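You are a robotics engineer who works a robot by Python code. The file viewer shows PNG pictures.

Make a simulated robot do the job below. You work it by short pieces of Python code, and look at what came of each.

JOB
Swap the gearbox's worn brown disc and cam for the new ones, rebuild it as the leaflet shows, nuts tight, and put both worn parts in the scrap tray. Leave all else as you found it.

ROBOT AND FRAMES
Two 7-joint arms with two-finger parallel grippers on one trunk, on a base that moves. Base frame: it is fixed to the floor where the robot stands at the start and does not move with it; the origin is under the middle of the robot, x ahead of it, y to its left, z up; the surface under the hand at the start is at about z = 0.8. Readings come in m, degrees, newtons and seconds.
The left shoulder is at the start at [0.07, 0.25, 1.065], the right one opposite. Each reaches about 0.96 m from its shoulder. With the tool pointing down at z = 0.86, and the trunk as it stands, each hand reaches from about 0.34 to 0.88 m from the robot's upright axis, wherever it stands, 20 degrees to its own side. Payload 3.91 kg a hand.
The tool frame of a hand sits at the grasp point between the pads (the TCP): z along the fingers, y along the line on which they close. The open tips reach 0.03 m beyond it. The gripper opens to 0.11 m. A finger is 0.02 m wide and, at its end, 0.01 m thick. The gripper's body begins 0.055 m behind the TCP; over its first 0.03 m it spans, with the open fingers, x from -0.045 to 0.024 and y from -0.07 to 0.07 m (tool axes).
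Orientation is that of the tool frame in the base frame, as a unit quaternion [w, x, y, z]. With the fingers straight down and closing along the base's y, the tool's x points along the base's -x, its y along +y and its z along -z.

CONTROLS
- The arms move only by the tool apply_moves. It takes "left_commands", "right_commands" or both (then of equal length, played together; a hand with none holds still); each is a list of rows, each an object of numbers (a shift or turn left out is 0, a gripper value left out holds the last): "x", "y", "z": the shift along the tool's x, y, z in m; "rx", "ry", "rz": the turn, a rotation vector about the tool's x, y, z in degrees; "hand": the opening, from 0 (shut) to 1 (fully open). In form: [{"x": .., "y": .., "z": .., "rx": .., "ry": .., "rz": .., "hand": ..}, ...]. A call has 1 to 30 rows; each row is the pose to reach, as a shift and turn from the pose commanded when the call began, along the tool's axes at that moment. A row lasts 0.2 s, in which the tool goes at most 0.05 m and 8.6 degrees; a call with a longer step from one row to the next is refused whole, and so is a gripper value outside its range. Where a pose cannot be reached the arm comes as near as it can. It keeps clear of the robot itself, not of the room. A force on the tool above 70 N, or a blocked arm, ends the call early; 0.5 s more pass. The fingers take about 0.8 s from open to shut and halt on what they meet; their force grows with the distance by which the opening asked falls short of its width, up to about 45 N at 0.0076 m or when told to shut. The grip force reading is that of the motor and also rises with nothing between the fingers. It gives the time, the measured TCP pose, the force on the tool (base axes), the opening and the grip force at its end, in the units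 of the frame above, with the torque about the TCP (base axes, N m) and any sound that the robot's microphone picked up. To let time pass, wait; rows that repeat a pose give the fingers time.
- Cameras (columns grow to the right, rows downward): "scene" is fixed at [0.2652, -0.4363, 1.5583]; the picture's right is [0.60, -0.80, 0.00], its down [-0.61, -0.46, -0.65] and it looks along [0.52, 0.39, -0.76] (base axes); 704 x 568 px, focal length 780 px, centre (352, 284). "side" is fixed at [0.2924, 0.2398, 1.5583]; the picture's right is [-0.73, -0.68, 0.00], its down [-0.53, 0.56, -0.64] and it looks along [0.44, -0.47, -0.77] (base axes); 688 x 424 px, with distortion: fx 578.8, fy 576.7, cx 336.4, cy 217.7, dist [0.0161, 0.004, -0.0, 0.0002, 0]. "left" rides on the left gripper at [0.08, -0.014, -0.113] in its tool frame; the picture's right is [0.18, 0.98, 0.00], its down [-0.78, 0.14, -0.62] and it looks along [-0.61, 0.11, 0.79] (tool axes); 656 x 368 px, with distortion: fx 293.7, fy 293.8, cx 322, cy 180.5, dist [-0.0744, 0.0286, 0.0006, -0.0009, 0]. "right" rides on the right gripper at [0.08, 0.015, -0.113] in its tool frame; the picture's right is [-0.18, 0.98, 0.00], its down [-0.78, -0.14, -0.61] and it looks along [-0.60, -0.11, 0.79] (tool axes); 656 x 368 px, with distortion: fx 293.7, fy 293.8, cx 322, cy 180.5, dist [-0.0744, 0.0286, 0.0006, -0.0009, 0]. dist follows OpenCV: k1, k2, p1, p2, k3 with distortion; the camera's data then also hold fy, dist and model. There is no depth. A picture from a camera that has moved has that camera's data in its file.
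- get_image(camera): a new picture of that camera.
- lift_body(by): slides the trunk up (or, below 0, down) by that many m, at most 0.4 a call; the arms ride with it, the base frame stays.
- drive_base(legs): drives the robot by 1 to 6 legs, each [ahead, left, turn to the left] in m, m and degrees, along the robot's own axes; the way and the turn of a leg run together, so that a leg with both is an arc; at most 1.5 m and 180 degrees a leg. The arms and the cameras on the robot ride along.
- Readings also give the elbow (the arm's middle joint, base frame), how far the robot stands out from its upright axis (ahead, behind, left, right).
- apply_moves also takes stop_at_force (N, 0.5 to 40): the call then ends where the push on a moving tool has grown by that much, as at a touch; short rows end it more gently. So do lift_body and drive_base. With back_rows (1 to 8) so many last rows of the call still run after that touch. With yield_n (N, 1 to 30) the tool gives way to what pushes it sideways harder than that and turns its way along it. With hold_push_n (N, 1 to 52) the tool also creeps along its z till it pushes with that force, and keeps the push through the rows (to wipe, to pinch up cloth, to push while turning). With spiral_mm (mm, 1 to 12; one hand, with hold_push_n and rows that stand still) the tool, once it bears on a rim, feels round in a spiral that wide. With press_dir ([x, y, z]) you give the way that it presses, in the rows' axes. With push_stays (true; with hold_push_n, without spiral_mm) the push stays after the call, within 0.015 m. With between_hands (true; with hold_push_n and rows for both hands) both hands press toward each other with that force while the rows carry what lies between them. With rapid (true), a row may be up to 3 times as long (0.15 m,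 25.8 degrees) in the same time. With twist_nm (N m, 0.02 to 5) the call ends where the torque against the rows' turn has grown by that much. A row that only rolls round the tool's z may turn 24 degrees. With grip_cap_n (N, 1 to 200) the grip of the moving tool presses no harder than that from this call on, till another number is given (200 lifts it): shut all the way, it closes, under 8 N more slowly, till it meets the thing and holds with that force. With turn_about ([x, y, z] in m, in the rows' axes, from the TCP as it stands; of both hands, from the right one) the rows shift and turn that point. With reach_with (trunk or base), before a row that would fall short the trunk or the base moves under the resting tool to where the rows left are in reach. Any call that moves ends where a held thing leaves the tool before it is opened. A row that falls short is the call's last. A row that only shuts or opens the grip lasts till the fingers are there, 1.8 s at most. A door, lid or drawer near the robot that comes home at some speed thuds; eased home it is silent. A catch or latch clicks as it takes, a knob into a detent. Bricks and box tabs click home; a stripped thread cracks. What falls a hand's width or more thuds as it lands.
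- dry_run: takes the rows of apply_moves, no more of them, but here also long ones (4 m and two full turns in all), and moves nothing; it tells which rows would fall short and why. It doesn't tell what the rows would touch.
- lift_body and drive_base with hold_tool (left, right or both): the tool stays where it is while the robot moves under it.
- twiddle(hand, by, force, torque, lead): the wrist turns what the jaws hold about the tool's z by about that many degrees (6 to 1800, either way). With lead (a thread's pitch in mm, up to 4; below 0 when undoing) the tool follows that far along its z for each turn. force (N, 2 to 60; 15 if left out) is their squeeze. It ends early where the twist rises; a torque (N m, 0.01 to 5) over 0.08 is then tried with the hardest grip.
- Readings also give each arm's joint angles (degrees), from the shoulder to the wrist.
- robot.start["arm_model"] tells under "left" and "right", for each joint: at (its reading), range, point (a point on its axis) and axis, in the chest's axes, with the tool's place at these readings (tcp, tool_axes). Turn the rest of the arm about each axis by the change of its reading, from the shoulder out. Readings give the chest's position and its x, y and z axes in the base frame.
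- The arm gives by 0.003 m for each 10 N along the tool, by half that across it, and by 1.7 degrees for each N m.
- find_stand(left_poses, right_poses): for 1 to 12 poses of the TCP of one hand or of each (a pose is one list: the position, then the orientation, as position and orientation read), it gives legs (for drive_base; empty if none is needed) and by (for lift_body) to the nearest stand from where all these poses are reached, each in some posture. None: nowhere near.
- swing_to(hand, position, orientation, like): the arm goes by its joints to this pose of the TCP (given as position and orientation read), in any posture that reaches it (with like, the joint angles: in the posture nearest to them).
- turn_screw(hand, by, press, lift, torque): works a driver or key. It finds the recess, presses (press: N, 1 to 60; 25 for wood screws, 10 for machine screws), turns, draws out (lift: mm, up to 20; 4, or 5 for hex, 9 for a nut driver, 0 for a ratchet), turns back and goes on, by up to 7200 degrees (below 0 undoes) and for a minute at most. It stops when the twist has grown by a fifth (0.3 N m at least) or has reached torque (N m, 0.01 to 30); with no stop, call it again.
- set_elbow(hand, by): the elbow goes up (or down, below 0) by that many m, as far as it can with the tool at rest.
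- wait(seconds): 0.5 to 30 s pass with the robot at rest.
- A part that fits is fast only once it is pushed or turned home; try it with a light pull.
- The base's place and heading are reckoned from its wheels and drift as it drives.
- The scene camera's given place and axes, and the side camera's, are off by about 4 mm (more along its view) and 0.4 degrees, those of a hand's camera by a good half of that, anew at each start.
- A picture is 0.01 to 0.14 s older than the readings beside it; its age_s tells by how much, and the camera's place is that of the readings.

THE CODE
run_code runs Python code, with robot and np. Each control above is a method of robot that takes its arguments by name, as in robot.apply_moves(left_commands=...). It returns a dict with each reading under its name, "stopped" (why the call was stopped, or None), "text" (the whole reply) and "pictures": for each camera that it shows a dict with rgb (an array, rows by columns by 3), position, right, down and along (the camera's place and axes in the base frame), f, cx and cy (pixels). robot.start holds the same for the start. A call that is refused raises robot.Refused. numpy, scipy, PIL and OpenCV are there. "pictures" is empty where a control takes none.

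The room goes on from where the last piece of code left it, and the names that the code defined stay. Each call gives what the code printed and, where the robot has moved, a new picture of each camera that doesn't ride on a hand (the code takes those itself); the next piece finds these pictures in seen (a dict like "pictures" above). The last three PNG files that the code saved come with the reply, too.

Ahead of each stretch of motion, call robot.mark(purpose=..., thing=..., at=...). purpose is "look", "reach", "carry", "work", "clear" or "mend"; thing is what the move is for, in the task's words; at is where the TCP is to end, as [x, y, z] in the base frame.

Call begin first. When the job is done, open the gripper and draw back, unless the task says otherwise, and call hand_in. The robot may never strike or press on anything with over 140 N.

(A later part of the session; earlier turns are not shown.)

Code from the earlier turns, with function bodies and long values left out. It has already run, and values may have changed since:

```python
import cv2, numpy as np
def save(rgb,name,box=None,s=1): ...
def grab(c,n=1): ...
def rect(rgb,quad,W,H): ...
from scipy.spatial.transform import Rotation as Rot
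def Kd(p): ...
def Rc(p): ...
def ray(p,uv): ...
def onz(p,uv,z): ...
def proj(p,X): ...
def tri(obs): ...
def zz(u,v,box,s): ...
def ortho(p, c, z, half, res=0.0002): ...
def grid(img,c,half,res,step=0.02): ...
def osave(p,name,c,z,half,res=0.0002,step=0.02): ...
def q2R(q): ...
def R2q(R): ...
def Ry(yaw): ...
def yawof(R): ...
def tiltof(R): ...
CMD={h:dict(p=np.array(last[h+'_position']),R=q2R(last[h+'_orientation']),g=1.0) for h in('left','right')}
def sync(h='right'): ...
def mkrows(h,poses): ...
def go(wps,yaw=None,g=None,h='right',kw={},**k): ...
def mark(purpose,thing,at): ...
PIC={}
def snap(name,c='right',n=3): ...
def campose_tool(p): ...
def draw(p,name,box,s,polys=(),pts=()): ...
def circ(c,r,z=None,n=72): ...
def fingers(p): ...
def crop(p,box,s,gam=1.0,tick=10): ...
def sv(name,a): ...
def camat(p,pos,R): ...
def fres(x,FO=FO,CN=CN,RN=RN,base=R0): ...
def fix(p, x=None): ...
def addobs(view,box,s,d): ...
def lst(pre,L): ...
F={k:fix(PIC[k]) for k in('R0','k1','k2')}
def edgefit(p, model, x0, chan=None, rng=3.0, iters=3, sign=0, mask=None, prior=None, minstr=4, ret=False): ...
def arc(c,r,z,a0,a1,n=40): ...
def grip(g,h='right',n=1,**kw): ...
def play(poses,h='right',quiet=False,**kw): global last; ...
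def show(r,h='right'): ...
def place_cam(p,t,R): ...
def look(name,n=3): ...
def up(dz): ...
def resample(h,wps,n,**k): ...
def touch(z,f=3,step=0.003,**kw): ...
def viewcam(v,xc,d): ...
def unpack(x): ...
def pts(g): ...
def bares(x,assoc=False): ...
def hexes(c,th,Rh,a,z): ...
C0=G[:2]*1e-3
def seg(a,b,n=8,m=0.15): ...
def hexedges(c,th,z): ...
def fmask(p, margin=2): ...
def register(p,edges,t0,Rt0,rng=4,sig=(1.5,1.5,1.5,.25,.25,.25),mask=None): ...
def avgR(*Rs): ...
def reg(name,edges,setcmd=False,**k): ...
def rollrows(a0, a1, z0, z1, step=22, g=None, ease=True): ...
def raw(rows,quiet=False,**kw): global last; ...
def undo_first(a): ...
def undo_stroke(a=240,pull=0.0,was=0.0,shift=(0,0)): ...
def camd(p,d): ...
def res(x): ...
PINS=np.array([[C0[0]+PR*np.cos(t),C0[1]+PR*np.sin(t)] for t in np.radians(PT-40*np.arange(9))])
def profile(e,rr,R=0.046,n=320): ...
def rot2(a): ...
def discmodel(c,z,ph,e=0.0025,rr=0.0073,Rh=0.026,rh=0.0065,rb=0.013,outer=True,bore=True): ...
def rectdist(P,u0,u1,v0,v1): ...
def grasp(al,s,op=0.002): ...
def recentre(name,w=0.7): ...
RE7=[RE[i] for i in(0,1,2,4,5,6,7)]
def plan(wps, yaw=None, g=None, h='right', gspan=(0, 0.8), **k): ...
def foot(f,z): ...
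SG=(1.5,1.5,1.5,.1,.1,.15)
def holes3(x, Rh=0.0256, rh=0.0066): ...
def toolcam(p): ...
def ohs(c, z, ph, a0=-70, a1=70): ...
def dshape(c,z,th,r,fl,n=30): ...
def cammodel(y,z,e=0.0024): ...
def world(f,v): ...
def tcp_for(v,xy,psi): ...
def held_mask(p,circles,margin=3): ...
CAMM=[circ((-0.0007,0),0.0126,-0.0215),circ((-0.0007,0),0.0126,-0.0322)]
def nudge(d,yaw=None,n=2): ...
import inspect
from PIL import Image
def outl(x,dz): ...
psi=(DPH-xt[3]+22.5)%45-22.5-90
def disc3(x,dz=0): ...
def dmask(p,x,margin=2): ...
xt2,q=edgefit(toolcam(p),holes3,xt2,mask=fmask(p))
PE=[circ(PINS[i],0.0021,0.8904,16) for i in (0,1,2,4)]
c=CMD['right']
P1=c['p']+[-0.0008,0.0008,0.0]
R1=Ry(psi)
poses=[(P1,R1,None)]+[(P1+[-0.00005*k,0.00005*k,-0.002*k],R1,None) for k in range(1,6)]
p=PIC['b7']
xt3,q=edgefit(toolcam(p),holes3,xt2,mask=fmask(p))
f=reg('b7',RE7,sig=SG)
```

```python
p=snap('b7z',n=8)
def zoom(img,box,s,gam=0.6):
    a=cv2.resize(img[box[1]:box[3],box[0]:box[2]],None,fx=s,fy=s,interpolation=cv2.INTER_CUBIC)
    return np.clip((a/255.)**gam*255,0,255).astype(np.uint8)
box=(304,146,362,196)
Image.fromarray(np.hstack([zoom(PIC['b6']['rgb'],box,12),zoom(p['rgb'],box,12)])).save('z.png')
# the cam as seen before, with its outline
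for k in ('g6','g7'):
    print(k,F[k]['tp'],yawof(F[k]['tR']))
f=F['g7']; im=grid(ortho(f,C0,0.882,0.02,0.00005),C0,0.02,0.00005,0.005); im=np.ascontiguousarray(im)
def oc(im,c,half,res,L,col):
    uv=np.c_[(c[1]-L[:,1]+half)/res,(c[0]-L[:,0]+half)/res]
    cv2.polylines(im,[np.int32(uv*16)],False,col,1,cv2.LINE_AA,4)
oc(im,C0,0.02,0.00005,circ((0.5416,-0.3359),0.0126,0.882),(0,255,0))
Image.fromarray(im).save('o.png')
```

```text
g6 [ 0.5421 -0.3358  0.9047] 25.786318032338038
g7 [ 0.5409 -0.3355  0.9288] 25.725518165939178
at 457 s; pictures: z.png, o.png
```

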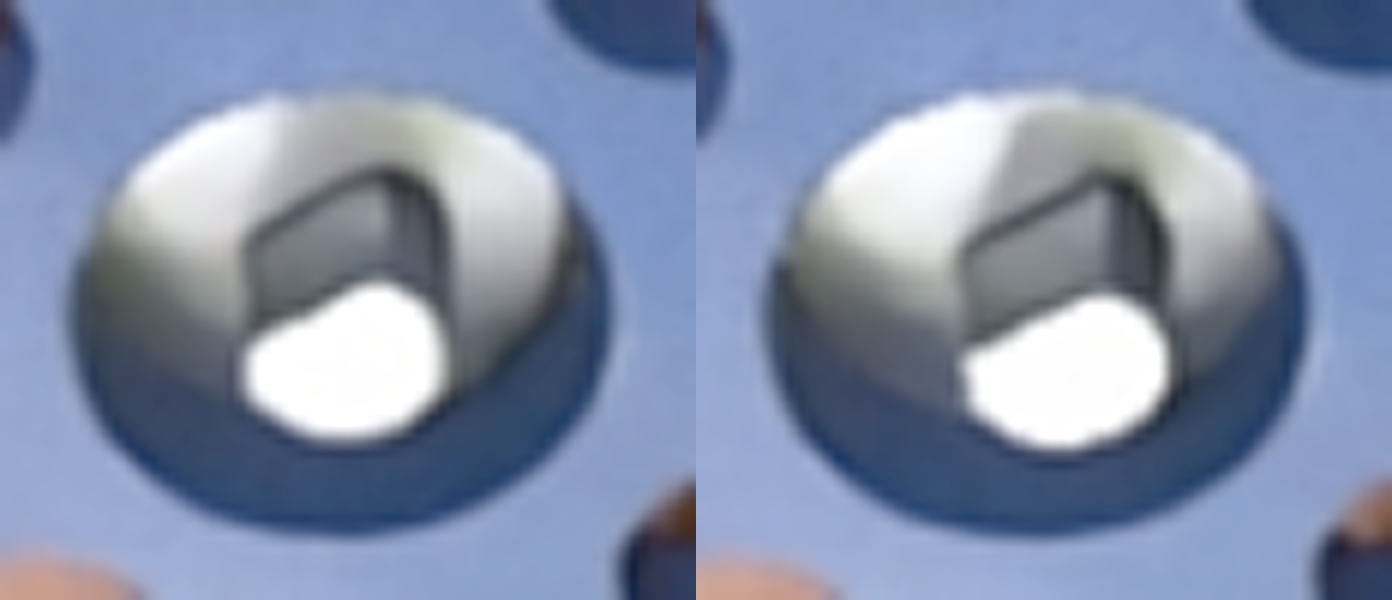

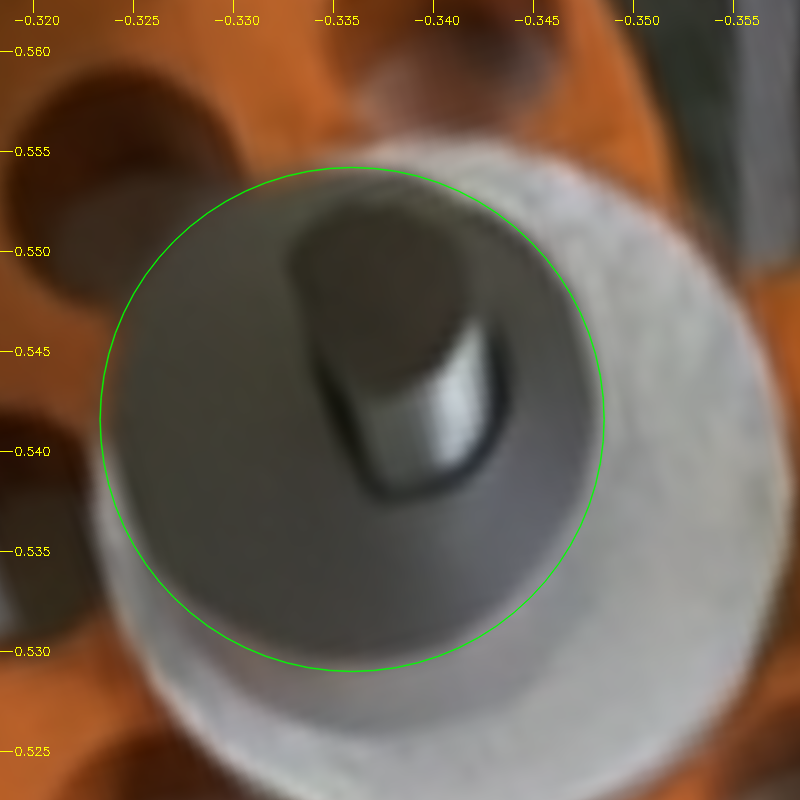

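```python
ims=[]
for k in ('g1','g2','g3'):
    print(k,F[k]['tp'],round(yawof(F[k]['tR']),1),F[k]['open'])
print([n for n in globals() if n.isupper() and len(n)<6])
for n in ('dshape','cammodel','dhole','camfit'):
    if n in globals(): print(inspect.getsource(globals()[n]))
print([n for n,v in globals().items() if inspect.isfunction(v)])
f7=F['b7']; pz=dict(f7); pz['rgb']=PIC['b7z']['rgb']
im=np.ascontiguousarray(grid(ortho(pz,C0,0.8825,0.02,0.00005),C0,0.02,0.00005,0.005))
dc=world(f7,xt3[:3]*1e-3)
oc(im,C0,0.02,0.00005,circ(dc,0.013,0.8825),(0,255,0))
oc(im,C0,0.02,0.00005,circ(C0,0.0047,0.8825),(255,0,0))
Image.fromarray(im).save('o.png')
Image.fromarray(np.hstack([zoom(F[k]['rgb'],(280,90,380,190),6,0.7) for k in ('g1','g2')])).save('z.png')
```

```text
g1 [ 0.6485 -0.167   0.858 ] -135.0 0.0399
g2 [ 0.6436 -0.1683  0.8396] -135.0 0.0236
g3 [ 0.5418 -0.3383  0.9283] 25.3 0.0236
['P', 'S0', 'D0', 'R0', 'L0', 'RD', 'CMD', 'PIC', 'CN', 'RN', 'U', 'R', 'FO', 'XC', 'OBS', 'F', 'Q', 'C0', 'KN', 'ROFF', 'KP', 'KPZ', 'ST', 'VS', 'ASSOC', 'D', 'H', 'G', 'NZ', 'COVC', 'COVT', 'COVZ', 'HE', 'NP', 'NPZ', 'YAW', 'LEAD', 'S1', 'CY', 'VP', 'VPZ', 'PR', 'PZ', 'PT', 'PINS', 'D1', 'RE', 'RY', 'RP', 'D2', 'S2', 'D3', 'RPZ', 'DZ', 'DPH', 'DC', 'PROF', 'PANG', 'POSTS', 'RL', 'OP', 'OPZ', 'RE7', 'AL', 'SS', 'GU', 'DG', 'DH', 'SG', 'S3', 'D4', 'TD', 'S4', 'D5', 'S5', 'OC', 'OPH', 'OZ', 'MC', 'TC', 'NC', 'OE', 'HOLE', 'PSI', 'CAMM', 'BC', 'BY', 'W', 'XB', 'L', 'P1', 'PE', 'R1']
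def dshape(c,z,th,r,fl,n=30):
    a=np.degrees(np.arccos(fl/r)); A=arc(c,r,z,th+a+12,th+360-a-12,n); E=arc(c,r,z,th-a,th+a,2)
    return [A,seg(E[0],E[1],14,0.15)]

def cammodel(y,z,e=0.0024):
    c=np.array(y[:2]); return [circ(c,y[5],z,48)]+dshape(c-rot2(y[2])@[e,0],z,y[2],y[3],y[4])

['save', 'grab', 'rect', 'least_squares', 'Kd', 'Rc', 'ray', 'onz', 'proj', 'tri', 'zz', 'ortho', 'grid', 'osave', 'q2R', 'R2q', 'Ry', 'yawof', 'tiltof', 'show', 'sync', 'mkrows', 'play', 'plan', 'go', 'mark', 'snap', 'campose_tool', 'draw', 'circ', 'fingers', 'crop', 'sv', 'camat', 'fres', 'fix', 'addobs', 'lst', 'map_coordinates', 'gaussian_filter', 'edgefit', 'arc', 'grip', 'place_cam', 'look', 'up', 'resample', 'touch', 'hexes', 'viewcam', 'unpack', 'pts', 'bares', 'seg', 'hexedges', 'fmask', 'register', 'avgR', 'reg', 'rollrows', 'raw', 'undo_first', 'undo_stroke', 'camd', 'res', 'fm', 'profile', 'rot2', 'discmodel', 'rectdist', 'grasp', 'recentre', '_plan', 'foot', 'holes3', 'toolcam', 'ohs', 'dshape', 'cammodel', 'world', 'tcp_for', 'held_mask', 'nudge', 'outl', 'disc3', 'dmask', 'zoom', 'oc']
at 457 s; pictures: o.png, z.png
```

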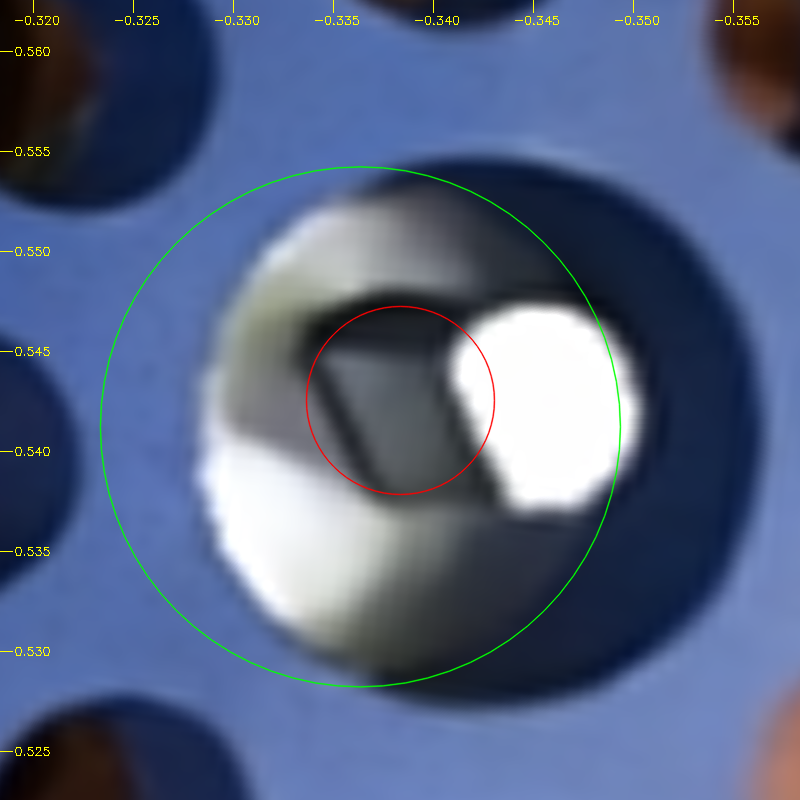

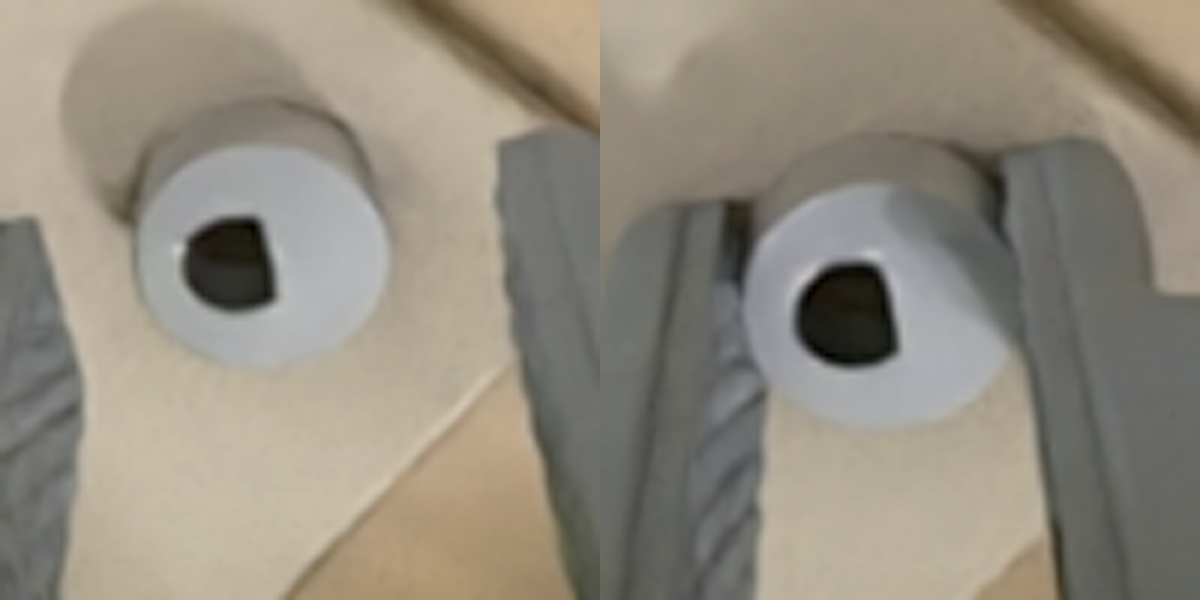

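```python
print('CAMM',CAMM)
# cam's shape from the picture on the mat
fg=F['g2']; 
c0=onz(fg,np.array([280+(890-600)/6,90+305/6]),0.8168); print(c0)
y,q=edgefit(fg,lambda y:cammodel([y[0]*1e-3,y[1]*1e-3,y[2],y[3]*1e-3,y[4]*1e-3,y[5]*1e-3],0.8168,y[6]*1e-3),[*(np.ravel(c0)[:2]*1e3),-45,5,3.2,12.5,2.4],mask=fmask(PIC['g2']))
print(y,q); CY_=y
out=[]
for k,img in (('b6',PIC['b6']['rgb']),('b7',PIC['b7z']['rgb'])):
    f_=dict(F[k]); f_['rgb']=img
    x_,q=edgefit(toolcam(dict(PIC[k],rgb=img)),holes3,xt2,mask=fmask(PIC[k])); dc=world(f_,x_[:3]*1e-3)
    zb=dc[2]-0.0082
    im=np.ascontiguousarray(grid(zoom(ortho(f_,C0,zb,0.0175,0.00005),(0,0,700,700),1,0.6),C0,0.0175,0.00005,0.005))
    oc(im,C0,0.0175,0.00005,circ(dc,0.013,zb),(0,255,0))
    for L in cammodel([dc[0],dc[1],115,y[3]*1e-3,y[4]*1e-3,y[5]*1e-3],zb,y[6]*1e-3)[1:]: oc(im,C0,0.0175,0.00005,L,(255,0,0))
    out.append(im); print(k,dc,x_)
Image.fromarray(np.hstack(out)).save('o.png')
```

```text
CAMM [array([[ 0.0119,  0.    , -0.0215],
       [ 0.0119,  0.0011, -0.0215],
       [ 0.0117,  0.0022, -0.0215],
       [ 0.0115,  0.0033, -0.0215],
       [ 0.0111,  0.0043, -0.0215],
       [ 0.0107,  0.0053, -0.0215],
       [ 0.0102,  0.0063, -0.0215],
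       [ 0.0096,  0.0072, -0.0215],
       [ 0.009 ,  0.0081, -0.0215],
       [ 0.0082,  0.0089, -0.0215],
       [ 0.0074,  0.0097, -0.0215],
       [ 0.0065,  0.0103, -0.0215],
       [ 0.0056,  0.0109, -0.0215],
       [ 0.0046,  0.0114, -0.0215],
       [ 0.0036,  0.0118, -0.0215],
       [ 0.0026,  0.0122, -0.0215],
       [ 0.0015,  0.0124, -0.0215],
       [ 0.0004,  0.0126, -0.0215],
       [-0.0007,  0.0126, -0.0215],
       [-0.0018,  0.0126, -0.0215],
       [-0.0029,  0.0124, -0.0215],
       [-0.004 ,  0.0122, -0.0215],
       [-0.005 ,  0.0118, -0.0215],
       [-0.006 ,  0.0114, -0.0215],
       [-0.007 ,  0.0109, -0.0215],
       [-0.0079,  0.0103, -0.0215],
       [-0.0088,  0.0097, -0.0215],
       [-0.0096,  0.0089, -0.0215],
       [-0.0104,  0.0081, -0.0215],
       [-0.011 ,  0.0072, -0.0215],
       [-0.0116,  0.0063, -0.0215],
       [-0.0121,  0.0053, -0.0215],
       [-0.0125,  0.0043, -0.0215],
       [-0.0129,  0.0033, -0.0215],
       [-0.0131,  0.0022, -0.0215],
       [-0.0133,  0.0011, -0.0215],
       [-0.0133,  0.    , -0.0215],
       [-0.0133, -0.0011, -0.0215],
       [-0.0131, -0.0022, -0.0215],
       [-0.0129, -0.0033, -0.0215],
       [-0.0125, -0.0043, -0.0215],
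       [-0.0121, -0.0053, -0.0215],
       [-0.0116, -0.0063, -0.0215],
       [-0.011 , -0.0072, -0.0215],
       [-0.0104, -0.0081, -0.0215],
       [-0.0096, -0.0089, -0.0215],
       [-0.0088, -0.0097, -0.0215],
       [-0.0079, -0.0103, -0.0215],
       [-0.007 , -0.0109, -0.0215],
       [-0.006 , -0.0114, -0.0215],
       [-0.005 , -0.0118, -0.0215],
       [-0.004 , -0.0122, -0.0215],
       [-0.0029, -0.0124, -0.0215],
       [-0.0018, -0.0126, -0.0215],
       [-0.0007, -0.0126, -0.0215],
       [ 0.0004, -0.0126, -0.0215],
       [ 0.0015, -0.0124, -0.0215],
       [ 0.0026, -0.0122, -0.0215],
       [ 0.0036, -0.0118, -0.0215],
       [ 0.0046, -0.0114, -0.0215],
       [ 0.0056, -0.0109, -0.0215],
       [ 0.0065, -0.0103, -0.0215],
       [ 0.0074, -0.0097, -0.0215],
       [ 0.0082, -0.0089, -0.0215],
       [ 0.009 , -0.0081, -0.0215],
       [ 0.0096, -0.0072, -0.0215],
       [ 0.0102, -0.0063, -0.0215],
       [ 0.0107, -0.0053, -0.0215],
       [ 0.0111, -0.0043, -0.0215],
       [ 0.0115, -0.0033, -0.0215],
       [ 0.0117, -0.0022, -0.0215],
       [ 0.0119, -0.0011, -0.0215],
       [ 0.0119, -0.    , -0.0215]]), array([[ 0.0119,  0.    , -0.0322],
       [ 0.0119,  0.0011, -0.0322],
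       [ 0.0117,  0.0022, -0.0322],
       [ 0.0115,  0.0033, -0.0322],
       [ 0.0111,  0.0043, -0.0322],
       [ 0.0107,  0.0053, -0.0322],
       [ 0.0102,  0.0063, -0.0322],
       [ 0.0096,  0.0072, -0.0322],
       [ 0.009 ,  0.0081, -0.0322],
       [ 0.0082,  0.0089, -0.0322],
       [ 0.0074,  0.0097, -0.0322],
       [ 0.0065,  0.0103, -0.0322],
       [ 0.0056,  0.0109, -0.0322],
       [ 0.0046,  0.0114, -0.0322],
       [ 0.0036,  0.0118, -0.0322],
       [ 0.0026,  0.0122, -0.0322],
       [ 0.0015,  0.0124, -0.0322],
       [ 0.0004,  0.0126, -0.0322],
       [-0.0007,  0.0126, -0.0322],
       [-0.0018,  0.0126, -0.0322],
       [-0.0029,  0.0124, -0.0322],
       [-0.004 ,  0.0122, -0.0322],
       [-0.005 ,  0.0118, -0.0322],
       [-0.006 ,  0.0114, -0.0322],
       [-0.007 ,  0.0109, -0.0322],
       [-0.0079,  0.0103, -0.0322],
       [-0.0088,  0.0097, -0.0322],
       [-0.0096,  0.0089, -0.0322],
       [-0.0104,  0.0081, -0.0322],
       [-0.011 ,  0.0072, -0.0322],
       [-0.0116,  0.0063, -0.0322],
       [-0.0121,  0.0053, -0.0322],
       [-0.0125,  0.0043, -0.0322],
       [-0.0129,  0.0033, -0.0322],
       [-0.0131,  0.0022, -0.0322],
       [-0.0133,  0.0011, -0.0322],
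       [-0.0133,  0.    , -0.0322],
       [-0.0133, -0.0011, -0.0322],
       [-0.0131, -0.0022, -0.0322],
       [-0.0129, -0.0033, -0.0322],
       [-0.0125, -0.0043, -0.0322],
       [-0.0121, -0.0053, -0.0322],
       [-0.0116, -0.0063, -0.0322],
       [-0.011 , -0.0072, -0.0322],
       [-0.0104, -0.0081, -0.0322],
       [-0.0096, -0.0089, -0.0322],
       [-0.0088, -0.0097, -0.0322],
       [-0.0079, -0.0103, -0.0322],
       [-0.007 , -0.0109, -0.0322],
       [-0.006 , -0.0114, -0.0322],
       [-0.005 , -0.0118, -0.0322],
       [-0.004 , -0.0122, -0.0322],
       [-0.0029, -0.0124, -0.0322],
       [-0.0018, -0.0126, -0.0322],
       [-0.0007, -0.0126, -0.0322],
       [ 0.0004, -0.0126, -0.0322],
       [ 0.0015, -0.0124, -0.0322],
       [ 0.0026, -0.0122, -0.0322],
       [ 0.0036, -0.0118, -0.0322],
       [ 0.0046, -0.0114, -0.0322],
       [ 0.0056, -0.0109, -0.0322],
       [ 0.0065, -0.0103, -0.0322],
       [ 0.0074, -0.0097, -0.0322],
       [ 0.0082, -0.0089, -0.0322],
       [ 0.009 , -0.0081, -0.0322],
       [ 0.0096, -0.0072, -0.0322],
       [ 0.0102, -0.0063, -0.0322],
       [ 0.0107, -0.0053, -0.0322],
       [ 0.0111, -0.0043, -0.0322],
       [ 0.0115, -0.0033, -0.0322],
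       [ 0.0117, -0.0022, -0.0322],
       [ 0.0119, -0.0011, -0.0322],
       [ 0.0119, -0.    , -0.0322]])]
[ 0.6445 -0.1689  0.8168]
[ 643.6506 -168.2655  -43.6978    5.4833    3.4564   12.4526    2.3841] (71, 93, 0.12)
b6 [ 0.5423 -0.3368  0.891 ] [ 20.6939  -0.3096 -22.3309 134.0752   0.3022  -0.6392]
b7 [ 0.5412 -0.3364  0.8908] [ 20.6534  -0.3103 -22.2522 134.0827   0.3149  -0.8789]
at 457 s; pictures: o.png
```

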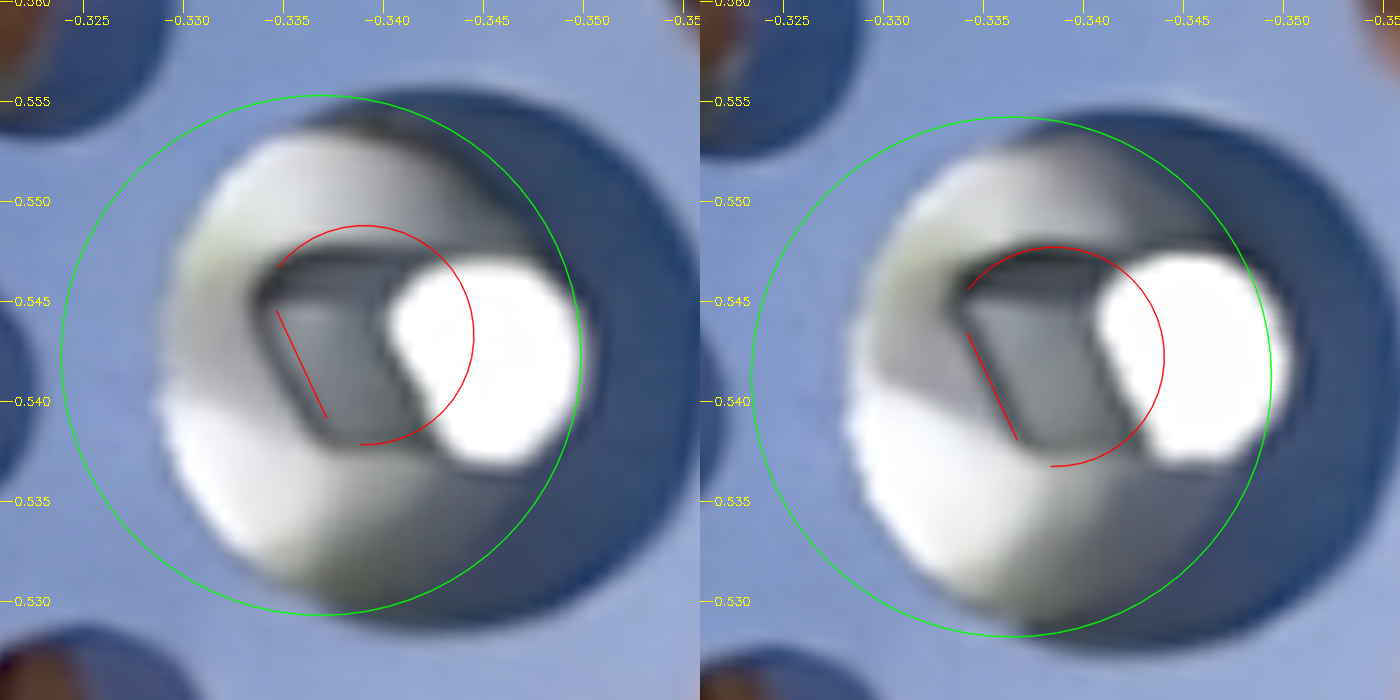

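```python
c=CMD['right']; P1=c['p']+[0.0003,0.0006,0.0013]; R1=c['R']
poses=[(P1,R1,None)]+[(P1+[-0.00004*k,0.00004*k,-0.0018*k],R1,None) for k in range(1,7)]
r=play(poses,stop_at_force=3)
print(CMD['right']['p'])
f=look('b8',6); p=PIC['b8']
xt3,q=edgefit(toolcam(p),holes3,xt2,mask=fmask(p)); print(xt3,q)
f=reg('b8',RE7,sig=SG)
dc=world(f,xt3[:3]*1e-3)
print('disc centre',dc,'phase',(xt3[3]+yawof(f['tR']))%45)
draw(f,'b8fit.png',(170,20,490,230),4,RE7)
zb=0.8826
im=np.ascontiguousarray(grid(zoom(ortho(f,C0,zb,0.0175,0.00005),(0,0,700,700),1,0.6),C0,0.0175,0.00005,0.005))
oc(im,C0,0.0175,0.00005,circ(dc,0.013,zb),(0,255,0))
y=CY_
for L in cammodel([dc[0],dc[1],115,y[3]*1e-3,y[4]*1e-3,y[5]*1e-3],zb,y[6]*1e-3)[1:]: oc(im,C0,0.0175,0.00005,L,(255,0,0))
Image.fromarray(im).save('o.png')
```

```text
t 458.7 stop stopped in row 4 (right hand): the force on the tool changed by as much as was asked; the commanded pose now lies on the row's line, as far along as the tool got | p [0.5414, -0.314, 0.9113] d [ 0.8  1.2 -0.8] yaw -85.54 tilt [0.08 0.08] F [0.3, -1.4, 0.0] T [-0.03, -0.02, 0.03] open 0.0751 gf 31.4 j [81.3, 59.6, -78.5, 110.6, -92.8, 95.1, -44.0]
   >> right joints allow a turn about the tool's z of: [210.0, -120.0] / stopped in row 4 (right hand): the force on the tool changed by as much as was asked; the commanded pose now lies on the row's line, as far along as the tool got
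[ 0.5406 -0.3152  0.9121]
b8 cam-derived minus cmd [0.  1.1 1.4] yaw -85.43 [0.1  0.11]
[ 20.6401  -0.3064 -22.2289 134.0671   0.2895  -0.8686] (158, 168, 0.1)
register: dev [-0.52 -0.73  0.21  0.   -0.03  0.52] (82, 175, 0.31)
b8 registered minus cmd [-0.49 -0.27  0.69] yaw -85.48 tilt [0.03 0.  ]
disc centre [ 0.5414 -0.3361  0.8906] phase 3.582375736808075
at 459 s; pictures: scene, side, b8fit.png, o.png
```

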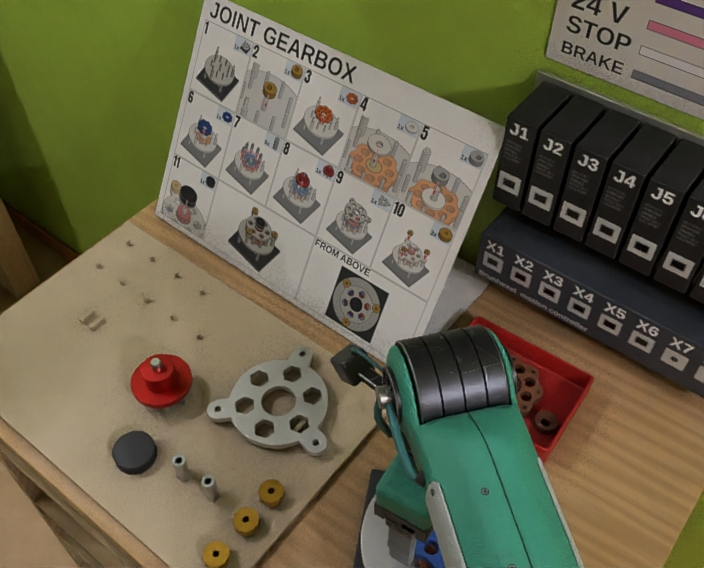

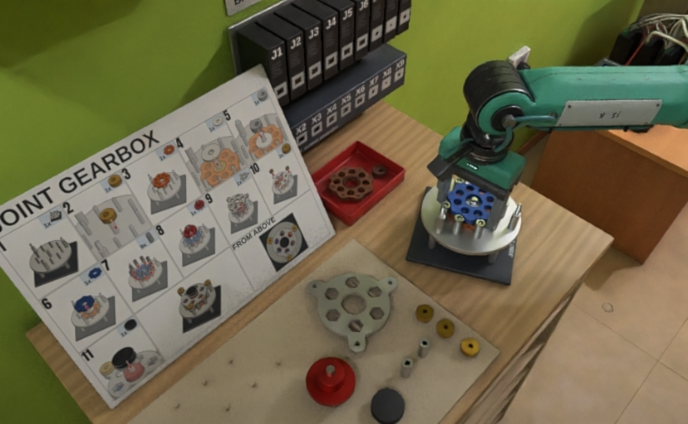

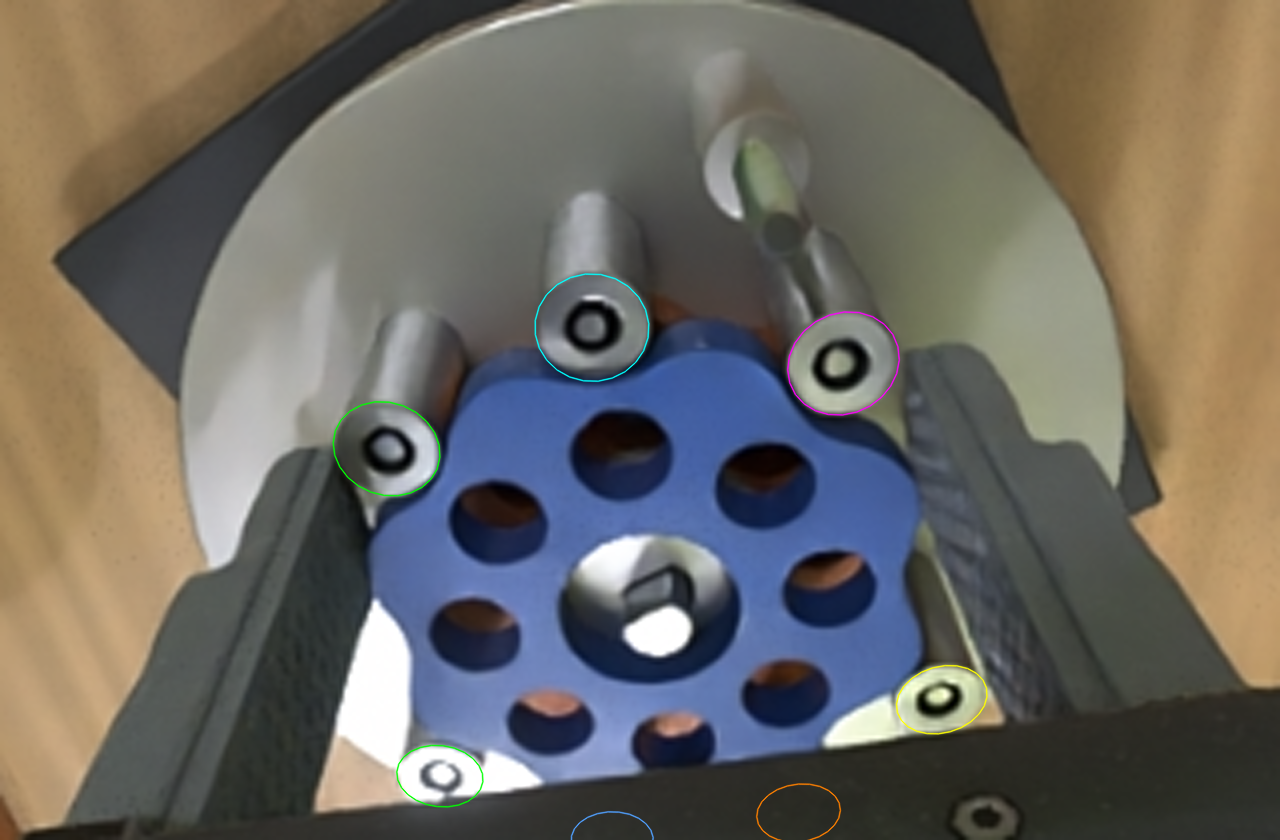

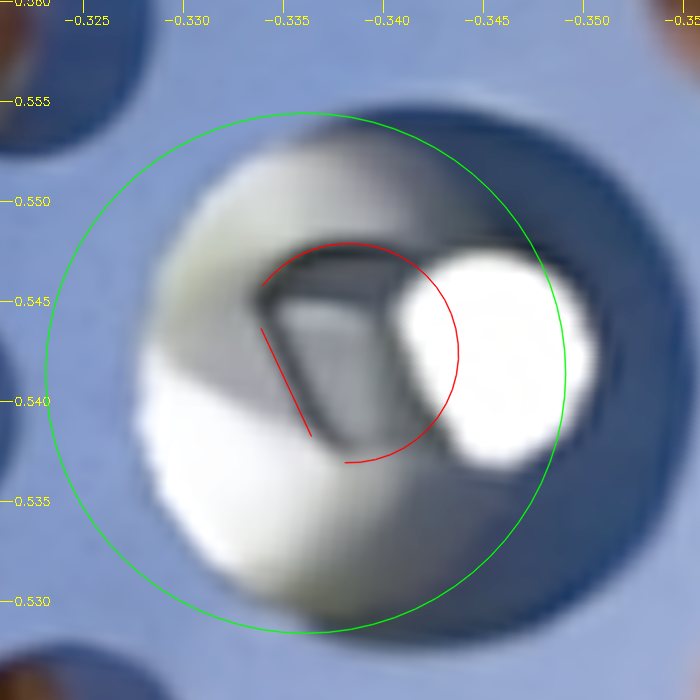

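```python
def holearcs(x,dz,rh,a0=-55,a1=55,ks=range(8),Rh=0.0256,cam=None):
    Rm=Rot.from_rotvec([x[4],x[5],0],degrees=True).as_matrix(); L=[]
    for k in ks:
        c=rot2(x[3]+45*k)@[Rh,0]
        d=(c+x[:2]*1e-3)-cam[:2]; az=np.degrees(np.arctan2(d[1],d[0]))
        L.append(arc(c,rh,dz,az+a0,az+a1,12)@Rm.T+x[:3]*1e-3)
    return L
for nm in ('b1','b2b'):
    p=PIC[nm]; tc=toolcam(p)
    x0=[27.7,-2.5,-44.9,129.8,0,0] if nm=='b1' else [20,0.5,-22.2,133.9,0,0]
    x,q=edgefit(tc,lambda x:holes3(x[:6],rh=x[6]*1e-3),x0+[6.6],mask=fmask(p)); print(nm,x,q)
    ks=[k for k in range(8) if np.cos(np.radians(x[3]+45*k))<0.3]
    t,q=edgefit(tc,lambda t:holearcs(x,-t[0]*1e-3,x[6]*1e-3,-35,35,ks,cam=tc['position']),[9.0],rng=3); print(' thickness from holes',t,q)
    Rm=Rot.from_rotvec([x[4],x[5],0],degrees=True).as_matrix()
    b,q=edgefit(tc,lambda b:[circ(b[:2]*1e-3,b[2]*1e-3,0,48)@Rm.T+x[:3]*1e-3],[0,0,13]); print(' bore',b,q)
    t2,q=edgefit(tc,lambda t:[arc((0,0),b[2]*1e-3,-t[0]*1e-3,-40,40,20)@Rm.T+x[:3]*1e-3],[9.0],rng=3); print(' thickness from bore',t2,q)
box=(304,146,362,196)
Image.fromarray(np.hstack([zoom(PIC[k]['rgb'],box,9,0.5) for k in ('b6','b7z','b8')])).save('z.png')
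```

```text
b1 [ 27.8048  -2.5044 -45.0008 129.7797  -0.1724  -0.3109   6.6262] (168, 168, 0.1)
 thickness from holes [9.7252] (60, 60, 0.1)
 bore [ 0.1252 -0.0099 13.0151] (49, 49, 0.1)
 thickness from bore [10.0439] (20, 20, 0.11)
b2b [ 20.0067   0.4759 -22.2244 133.9285   0.051   -0.3135   6.6098] (158, 168, 0.1)
 thickness from holes [9.8876] (60, 60, 0.2)
 bore [-0.0098 -0.0222 13.0194] (48, 49, 0.1)
 thickness from bore [9.9943] (20, 20, 0.12)
at 459 s; pictures: z.png
```

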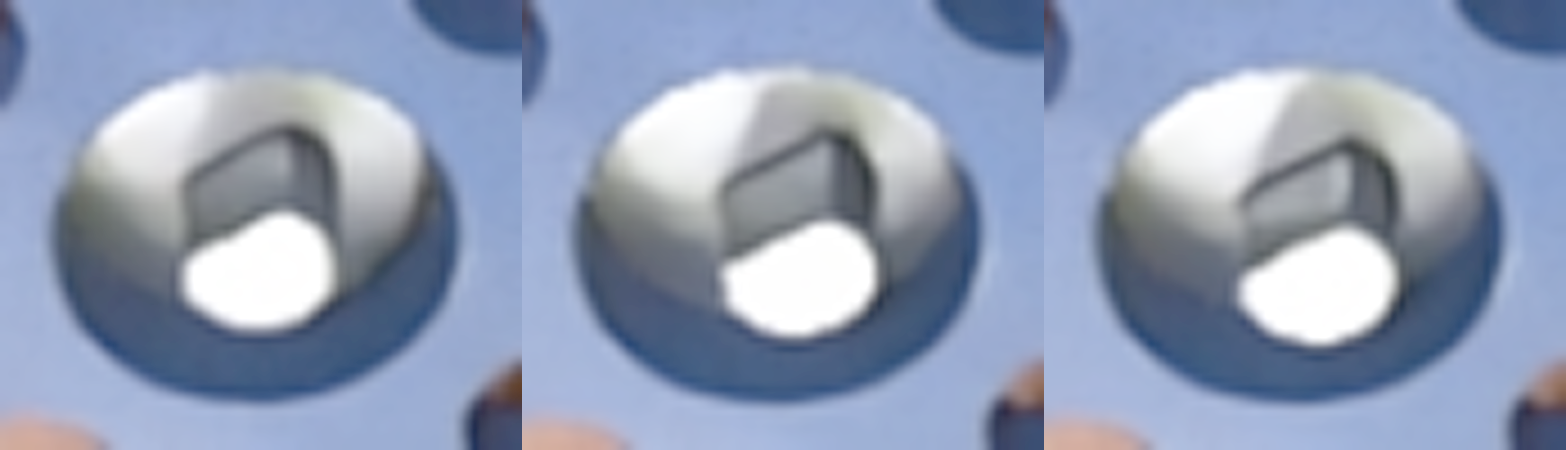

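```python
for k,img in (('b6',PIC['b6']['rgb']),('b7',PIC['b7z']['rgb']),('b8',PIC['b8']['rgb'])):
    f_=dict(F[k]); f_['rgb']=img
    x_,q=edgefit(toolcam(dict(PIC[k],rgb=img)),holes3,xt2,mask=fmask(PIC[k])); dc=world(f_,x_[:3]*1e-3)
    Q=np.array([world(f_,v) for v in disc3(x_)])
    print(k,np.round(dc,5))
    for i in (0,1,2,4,7):
        xr,q=edgefit(f_,lambda x:[circ(x[:2]*1e-3,x[2]*1e-3,0.8904,36)],[*(PINS[i]*1e3),6.9],rng=2,mask=fmask(PIC[k]))
        xb,q2=edgefit(f_,lambda x:[circ(x[:2]*1e-3,x[2]*1e-3,0.8904,24)],[*(PINS[i]*1e3),3.4],rng=1.2,mask=fmask(PIC[k]))
        xp,q3=edgefit(f_,lambda x:[circ(x[:2]*1e-3,x[2]*1e-3,0.8904,24)],[*(PINS[i]*1e3),1.9],rng=1.2,mask=fmask(PIC[k]))
        d=np.linalg.norm(Q[:,:2]*1e3-xr[:2],axis=1); j=d.argmin(); n=(Q[j,:2]*1e3-xr[:2])/d[j]
        print('  ',i,'roller',np.round(xr-[*(PINS[i]*1e3),0],2),'bore',np.round(xb-[*(PINS[i]*1e3),0],2),'pin',np.round(xp-[*(PINS[i]*1e3),0],2),'gap %.2f'%(d[j]-7.0),'dir %.0f'%np.degrees(np.arctan2(n[1],n[0])))
f=F['b8']
im=np.ascontiguousarray(grid(zoom(ortho(f,C0,0.8904,0.06,0.0001),(0,0,1200,1200),1,0.7),C0,0.06,0.0001,0.01))
oc(im,C0,0.06,0.0001,Q,(255,255,0))
for L in foot(f,0.89): oc(im,C0,0.06,0.0001,L,(255,0,0))
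for i in range(9): oc(im,C0,0.06,0.0001,circ(PINS[i],0.003 if i in (3,8) else 0.007,0),(0,255,0))
Image.fromarray(im).save('o.png')
```

```text
b6 [ 0.5423 -0.3368  0.891 ]
   0 roller [-0.07 -0.12  6.91] bore [ 0.22 -0.01  3.53] pin [0.38 0.54 1.83] gap 1.27 dir -23
   1 roller [0.04 0.02 6.7 ] bore [-0.17 -0.05  3.43] pin [-0.06  0.4   1.88] gap 0.82 dir -109
   2 roller [-0.18  0.07  6.63] bore [-0.16  0.09  3.55] pin [-0.48  0.52  1.85] gap -0.25 dir -152
   4 roller [-0.06 -0.13  6.79] bore [-0.37  0.18  3.57] pin [-0.56  0.78  1.78] gap -0.88 dir 145
   7 roller [ 0.04 -0.47  7.33] bore [0.03 0.18 3.43] pin [0.39 1.18 2.12] gap 0.30 dir 57
b7 [ 0.5412 -0.3364  0.8908]
   0 roller [0.11 0.02 6.73] bore [ 0.36 -0.03  3.47] pin [0.45 0.49 1.82] gap 0.00 dir -24
   1 roller [0.2  0.44 6.58] bore [-0.01  0.19  3.45] pin [-0.07  0.26  1.84] gap 1.01 dir -93
   2 roller [-0.01 -0.01  6.74] bore [-0.08 -0.    3.47] pin [-0.4   0.34  1.87] gap 0.57 dir -155
   4 roller [-0.23 -0.29  6.94] bore [-0.46  0.12  3.53] pin [-0.49  0.72  1.79] gap 0.23 dir 146
   7 roller [ 0.15 -0.29  7.16] bore [0.   0.15 3.31] pin [0.25 0.51 1.92] gap -0.02 dir 62
b8 [ 0.5414 -0.3361  0.8906]
   0 roller [-0.13 -0.06  6.79] bore [ 0.24 -0.27  3.46] pin [0.34 0.2  1.87] gap 0.18 dir -30
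   1 roller [0.34 0.41 6.64] bore [0.15 0.22 3.42] pin [-0.14  0.16  1.81] gap 0.71 dir -94
   2 roller [-0.24  0.01  6.65] bore [-0.29 -0.08  3.52] pin [-0.56  0.24  1.79] gap 0.16 dir -151
   4 roller [ 0.09 -0.86  7.62] bore [-0.44  0.17  3.52] pin [-0.48  0.88  1.71] gap 0.88 dir 140
   7 roller [ 0.29 -0.44  7.13] bore [0.18 0.11 3.36] pin [0.54 0.64 1.99] gap 0.30 dir 62
at 459 s; pictures: o.png
```

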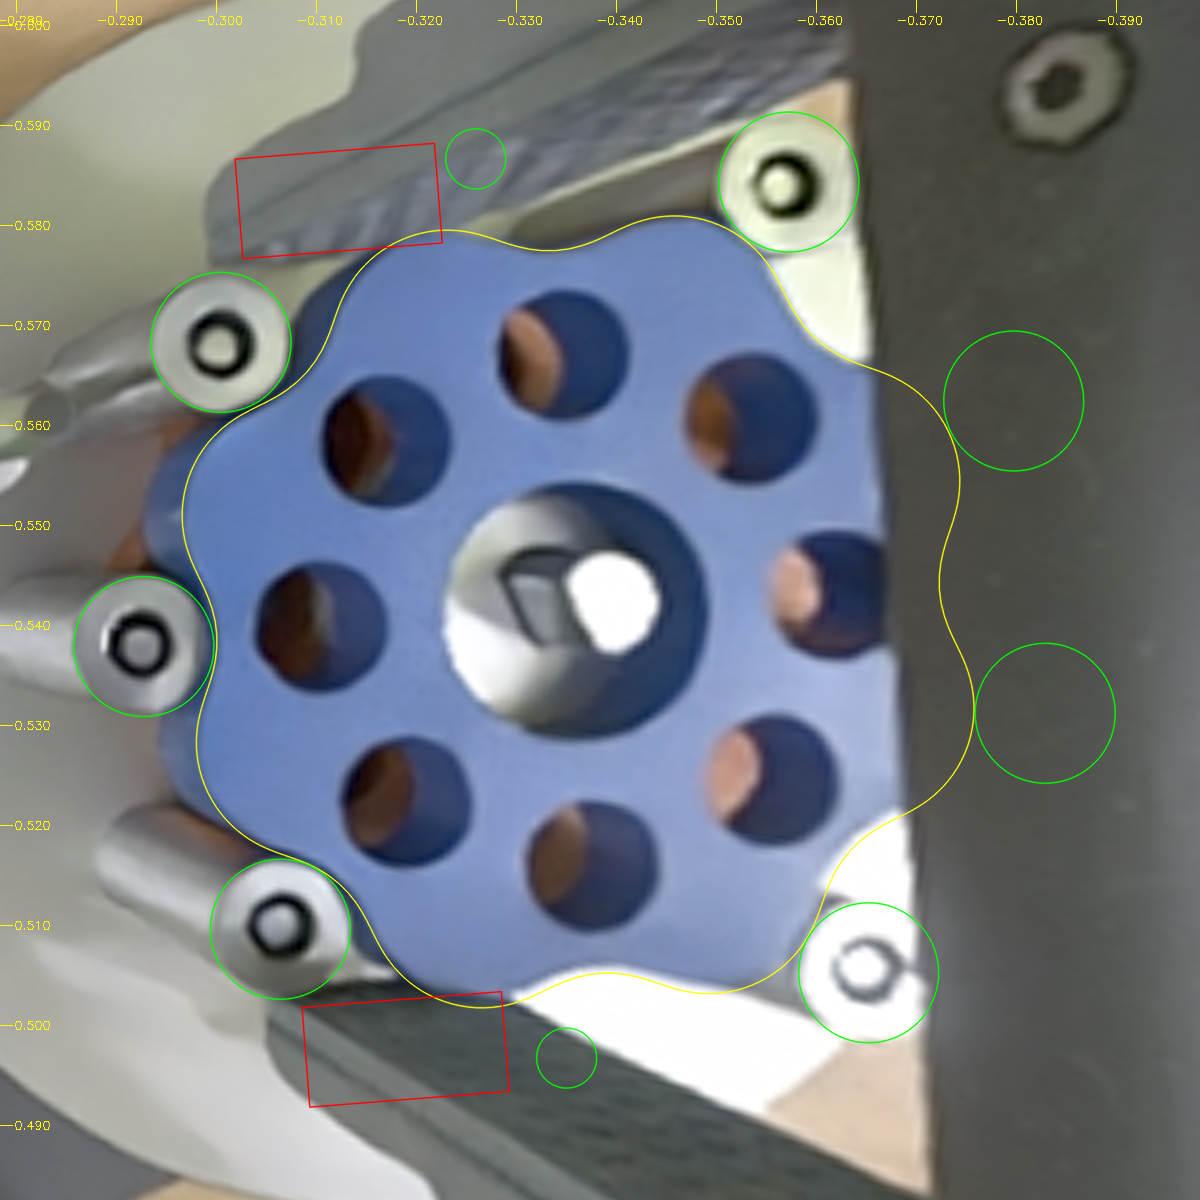

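```python
c=CMD['right']; P1=c['p']+[0.0003,-0.0007,0.0]
r=play([(P1,c['R'],None)]*3)
f=look('b9',6); p=PIC['b9']
xt3,q=edgefit(toolcam(p),holes3,xt2,mask=fmask(p)); print(xt3,q)
f=reg('b9',RE7,sig=SG)
dc=world(f,xt3[:3]*1e-3); print('disc centre',np.round(dc,5),'phase',(xt3[3]+yawof(f['tR']))%45)
box=(304,146,362,196)
Image.fromarray(np.hstack([zoom(PIC[k]['rgb'],box,9,0.5) for k in ('b6','b8','b9')])).save('z.png')
```

```text
t 459.4 stop None | p [0.5411, -0.3139, 0.9113] d [ 0.2  2.  -0.8] yaw -85.54 tilt [0.08 0.08] F [-1.3, -0.3, -0.8] T [-0.02, 0.04, 0.01] open 0.0751 gf 31.7 j [81.3, 59.6, -78.5, 110.5, -92.8, 95.1, -44.1]
   >> right joints allow a turn about the tool's z of: [210.0, -120.0]
b9 cam-derived minus cmd [-0.4  1.8  0.7] yaw -85.50 [0.14 0.23]
[ 20.6559  -0.3154 -22.2584 134.0724   0.295   -0.8811] (158, 168, 0.1)
register: dev [-0.01 -0.55  0.61 -0.01 -0.02  0.42] (88, 175, 0.47)
b9 registered minus cmd [-0.32  0.44  0.86] yaw -85.59 tilt [ 0.02 -0.01]
disc centre [ 0.5418 -0.3361  0.8907] phase 3.484155344503378
at 459 s; pictures: scene, side, z.png
```

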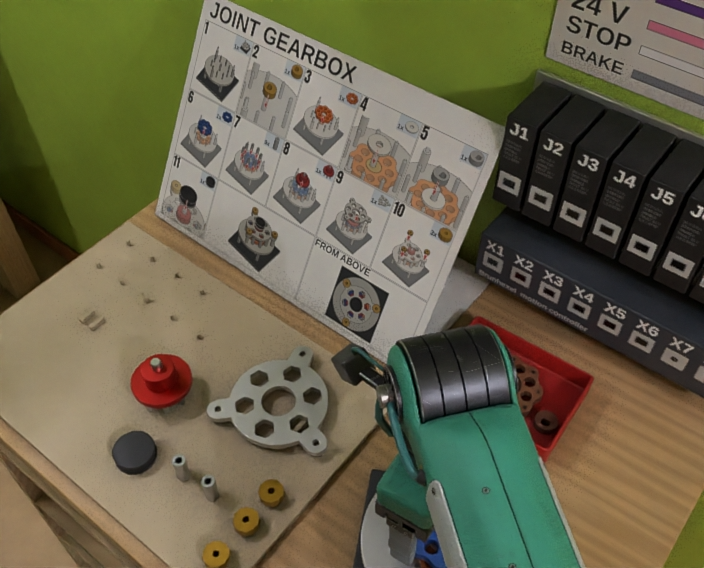

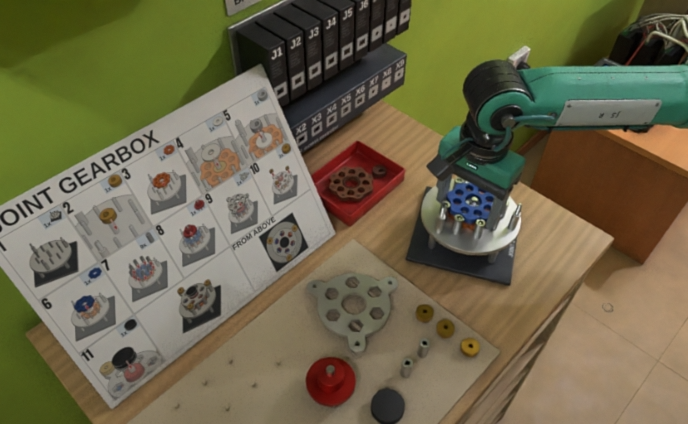

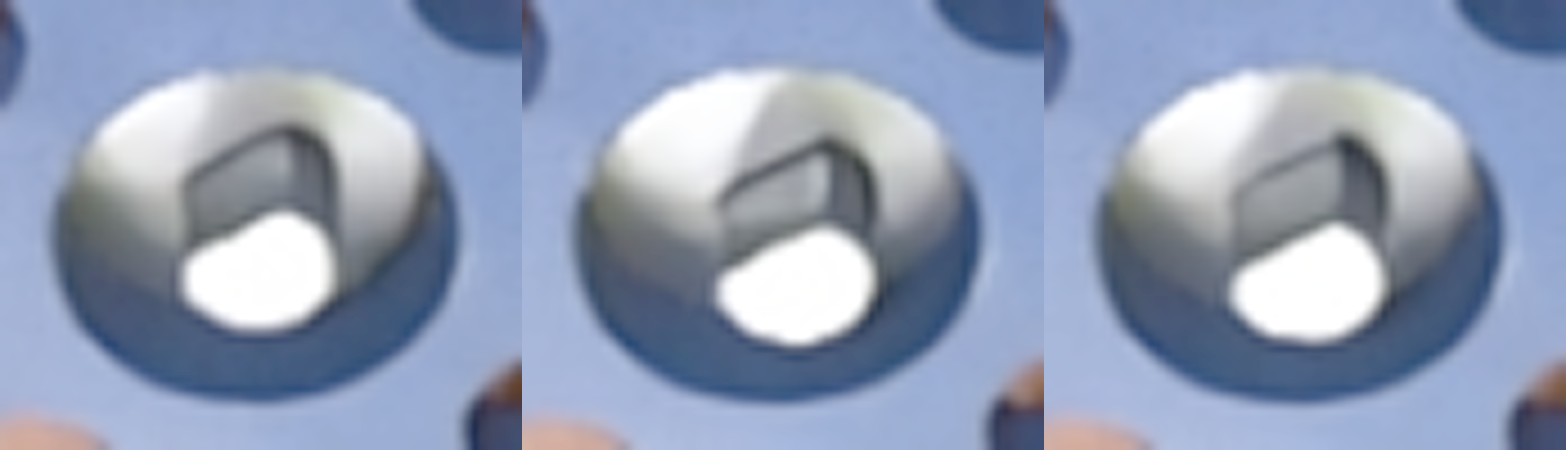

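```python
c=CMD['right']; P1=c['p'].copy(); R1=c['R']
poses=[(P1+[-0.00025-0.00002*k,0.0,-0.0015*k],R1,None) for k in range(1,8)]
r=play(poses,stop_at_force=7)
print(CMD['right']['p'])
f=look('b10',4); p=PIC['b10']
xt3,q=edgefit(toolcam(p),holes3,xt2,mask=fmask(p)); print(xt3,q)
f=reg('b10',RE7,sig=SG)
dc=world(f,xt3[:3]*1e-3); print('disc centre',np.round(dc,5),'phase',(xt3[3]+yawof(f['tR']))%45)
draw(f,'b8fit.png',(170,20,490,230),4,RE7)
```

```text
t 460.7 stop stopped in row 4 (right hand): the force on the tool changed by as much as was asked; the commanded pose now lies on the row's line, as far along as the tool got | p [0.54, -0.3152, 0.9109] d [-0.7  0.7 -0.5] yaw -85.54 tilt [0.16 0.17] F [-0.2, 0.0, -0.1] T [0.0, -0.02, 0.01] open 0.0751 gf 31.3 j [81.1, 59.7, -78.4, 110.5, -92.9, 95.0, -44.2]
   >> right joints allow a turn about the tool's z of: [210.0, -120.0] / stopped in row 4 (right hand): the force on the tool changed by as much as was asked; the commanded pose now lies on the row's line, as far along as the tool got
[ 0.5407 -0.3159  0.9114]
b10 cam-derived minus cmd [-0.2  1.   0.8] yaw -85.47 [0.03 0.22]
[ 20.2969  -0.2879 -21.3226 134.1039   0.12    -4.4177] (151, 168, 0.1)
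register: dev [ 0.57 -0.41  0.2   0.02  0.02  0.33] (87, 175, 0.3)
b10 registered minus cmd [-0.02 -0.13  0.54] yaw -85.68 tilt [-0.02  0.02]
disc centre [ 0.542  -0.3363  0.8906] phase 3.42127355158442
at 461 s; pictures: scene, side, b8fit.png
```

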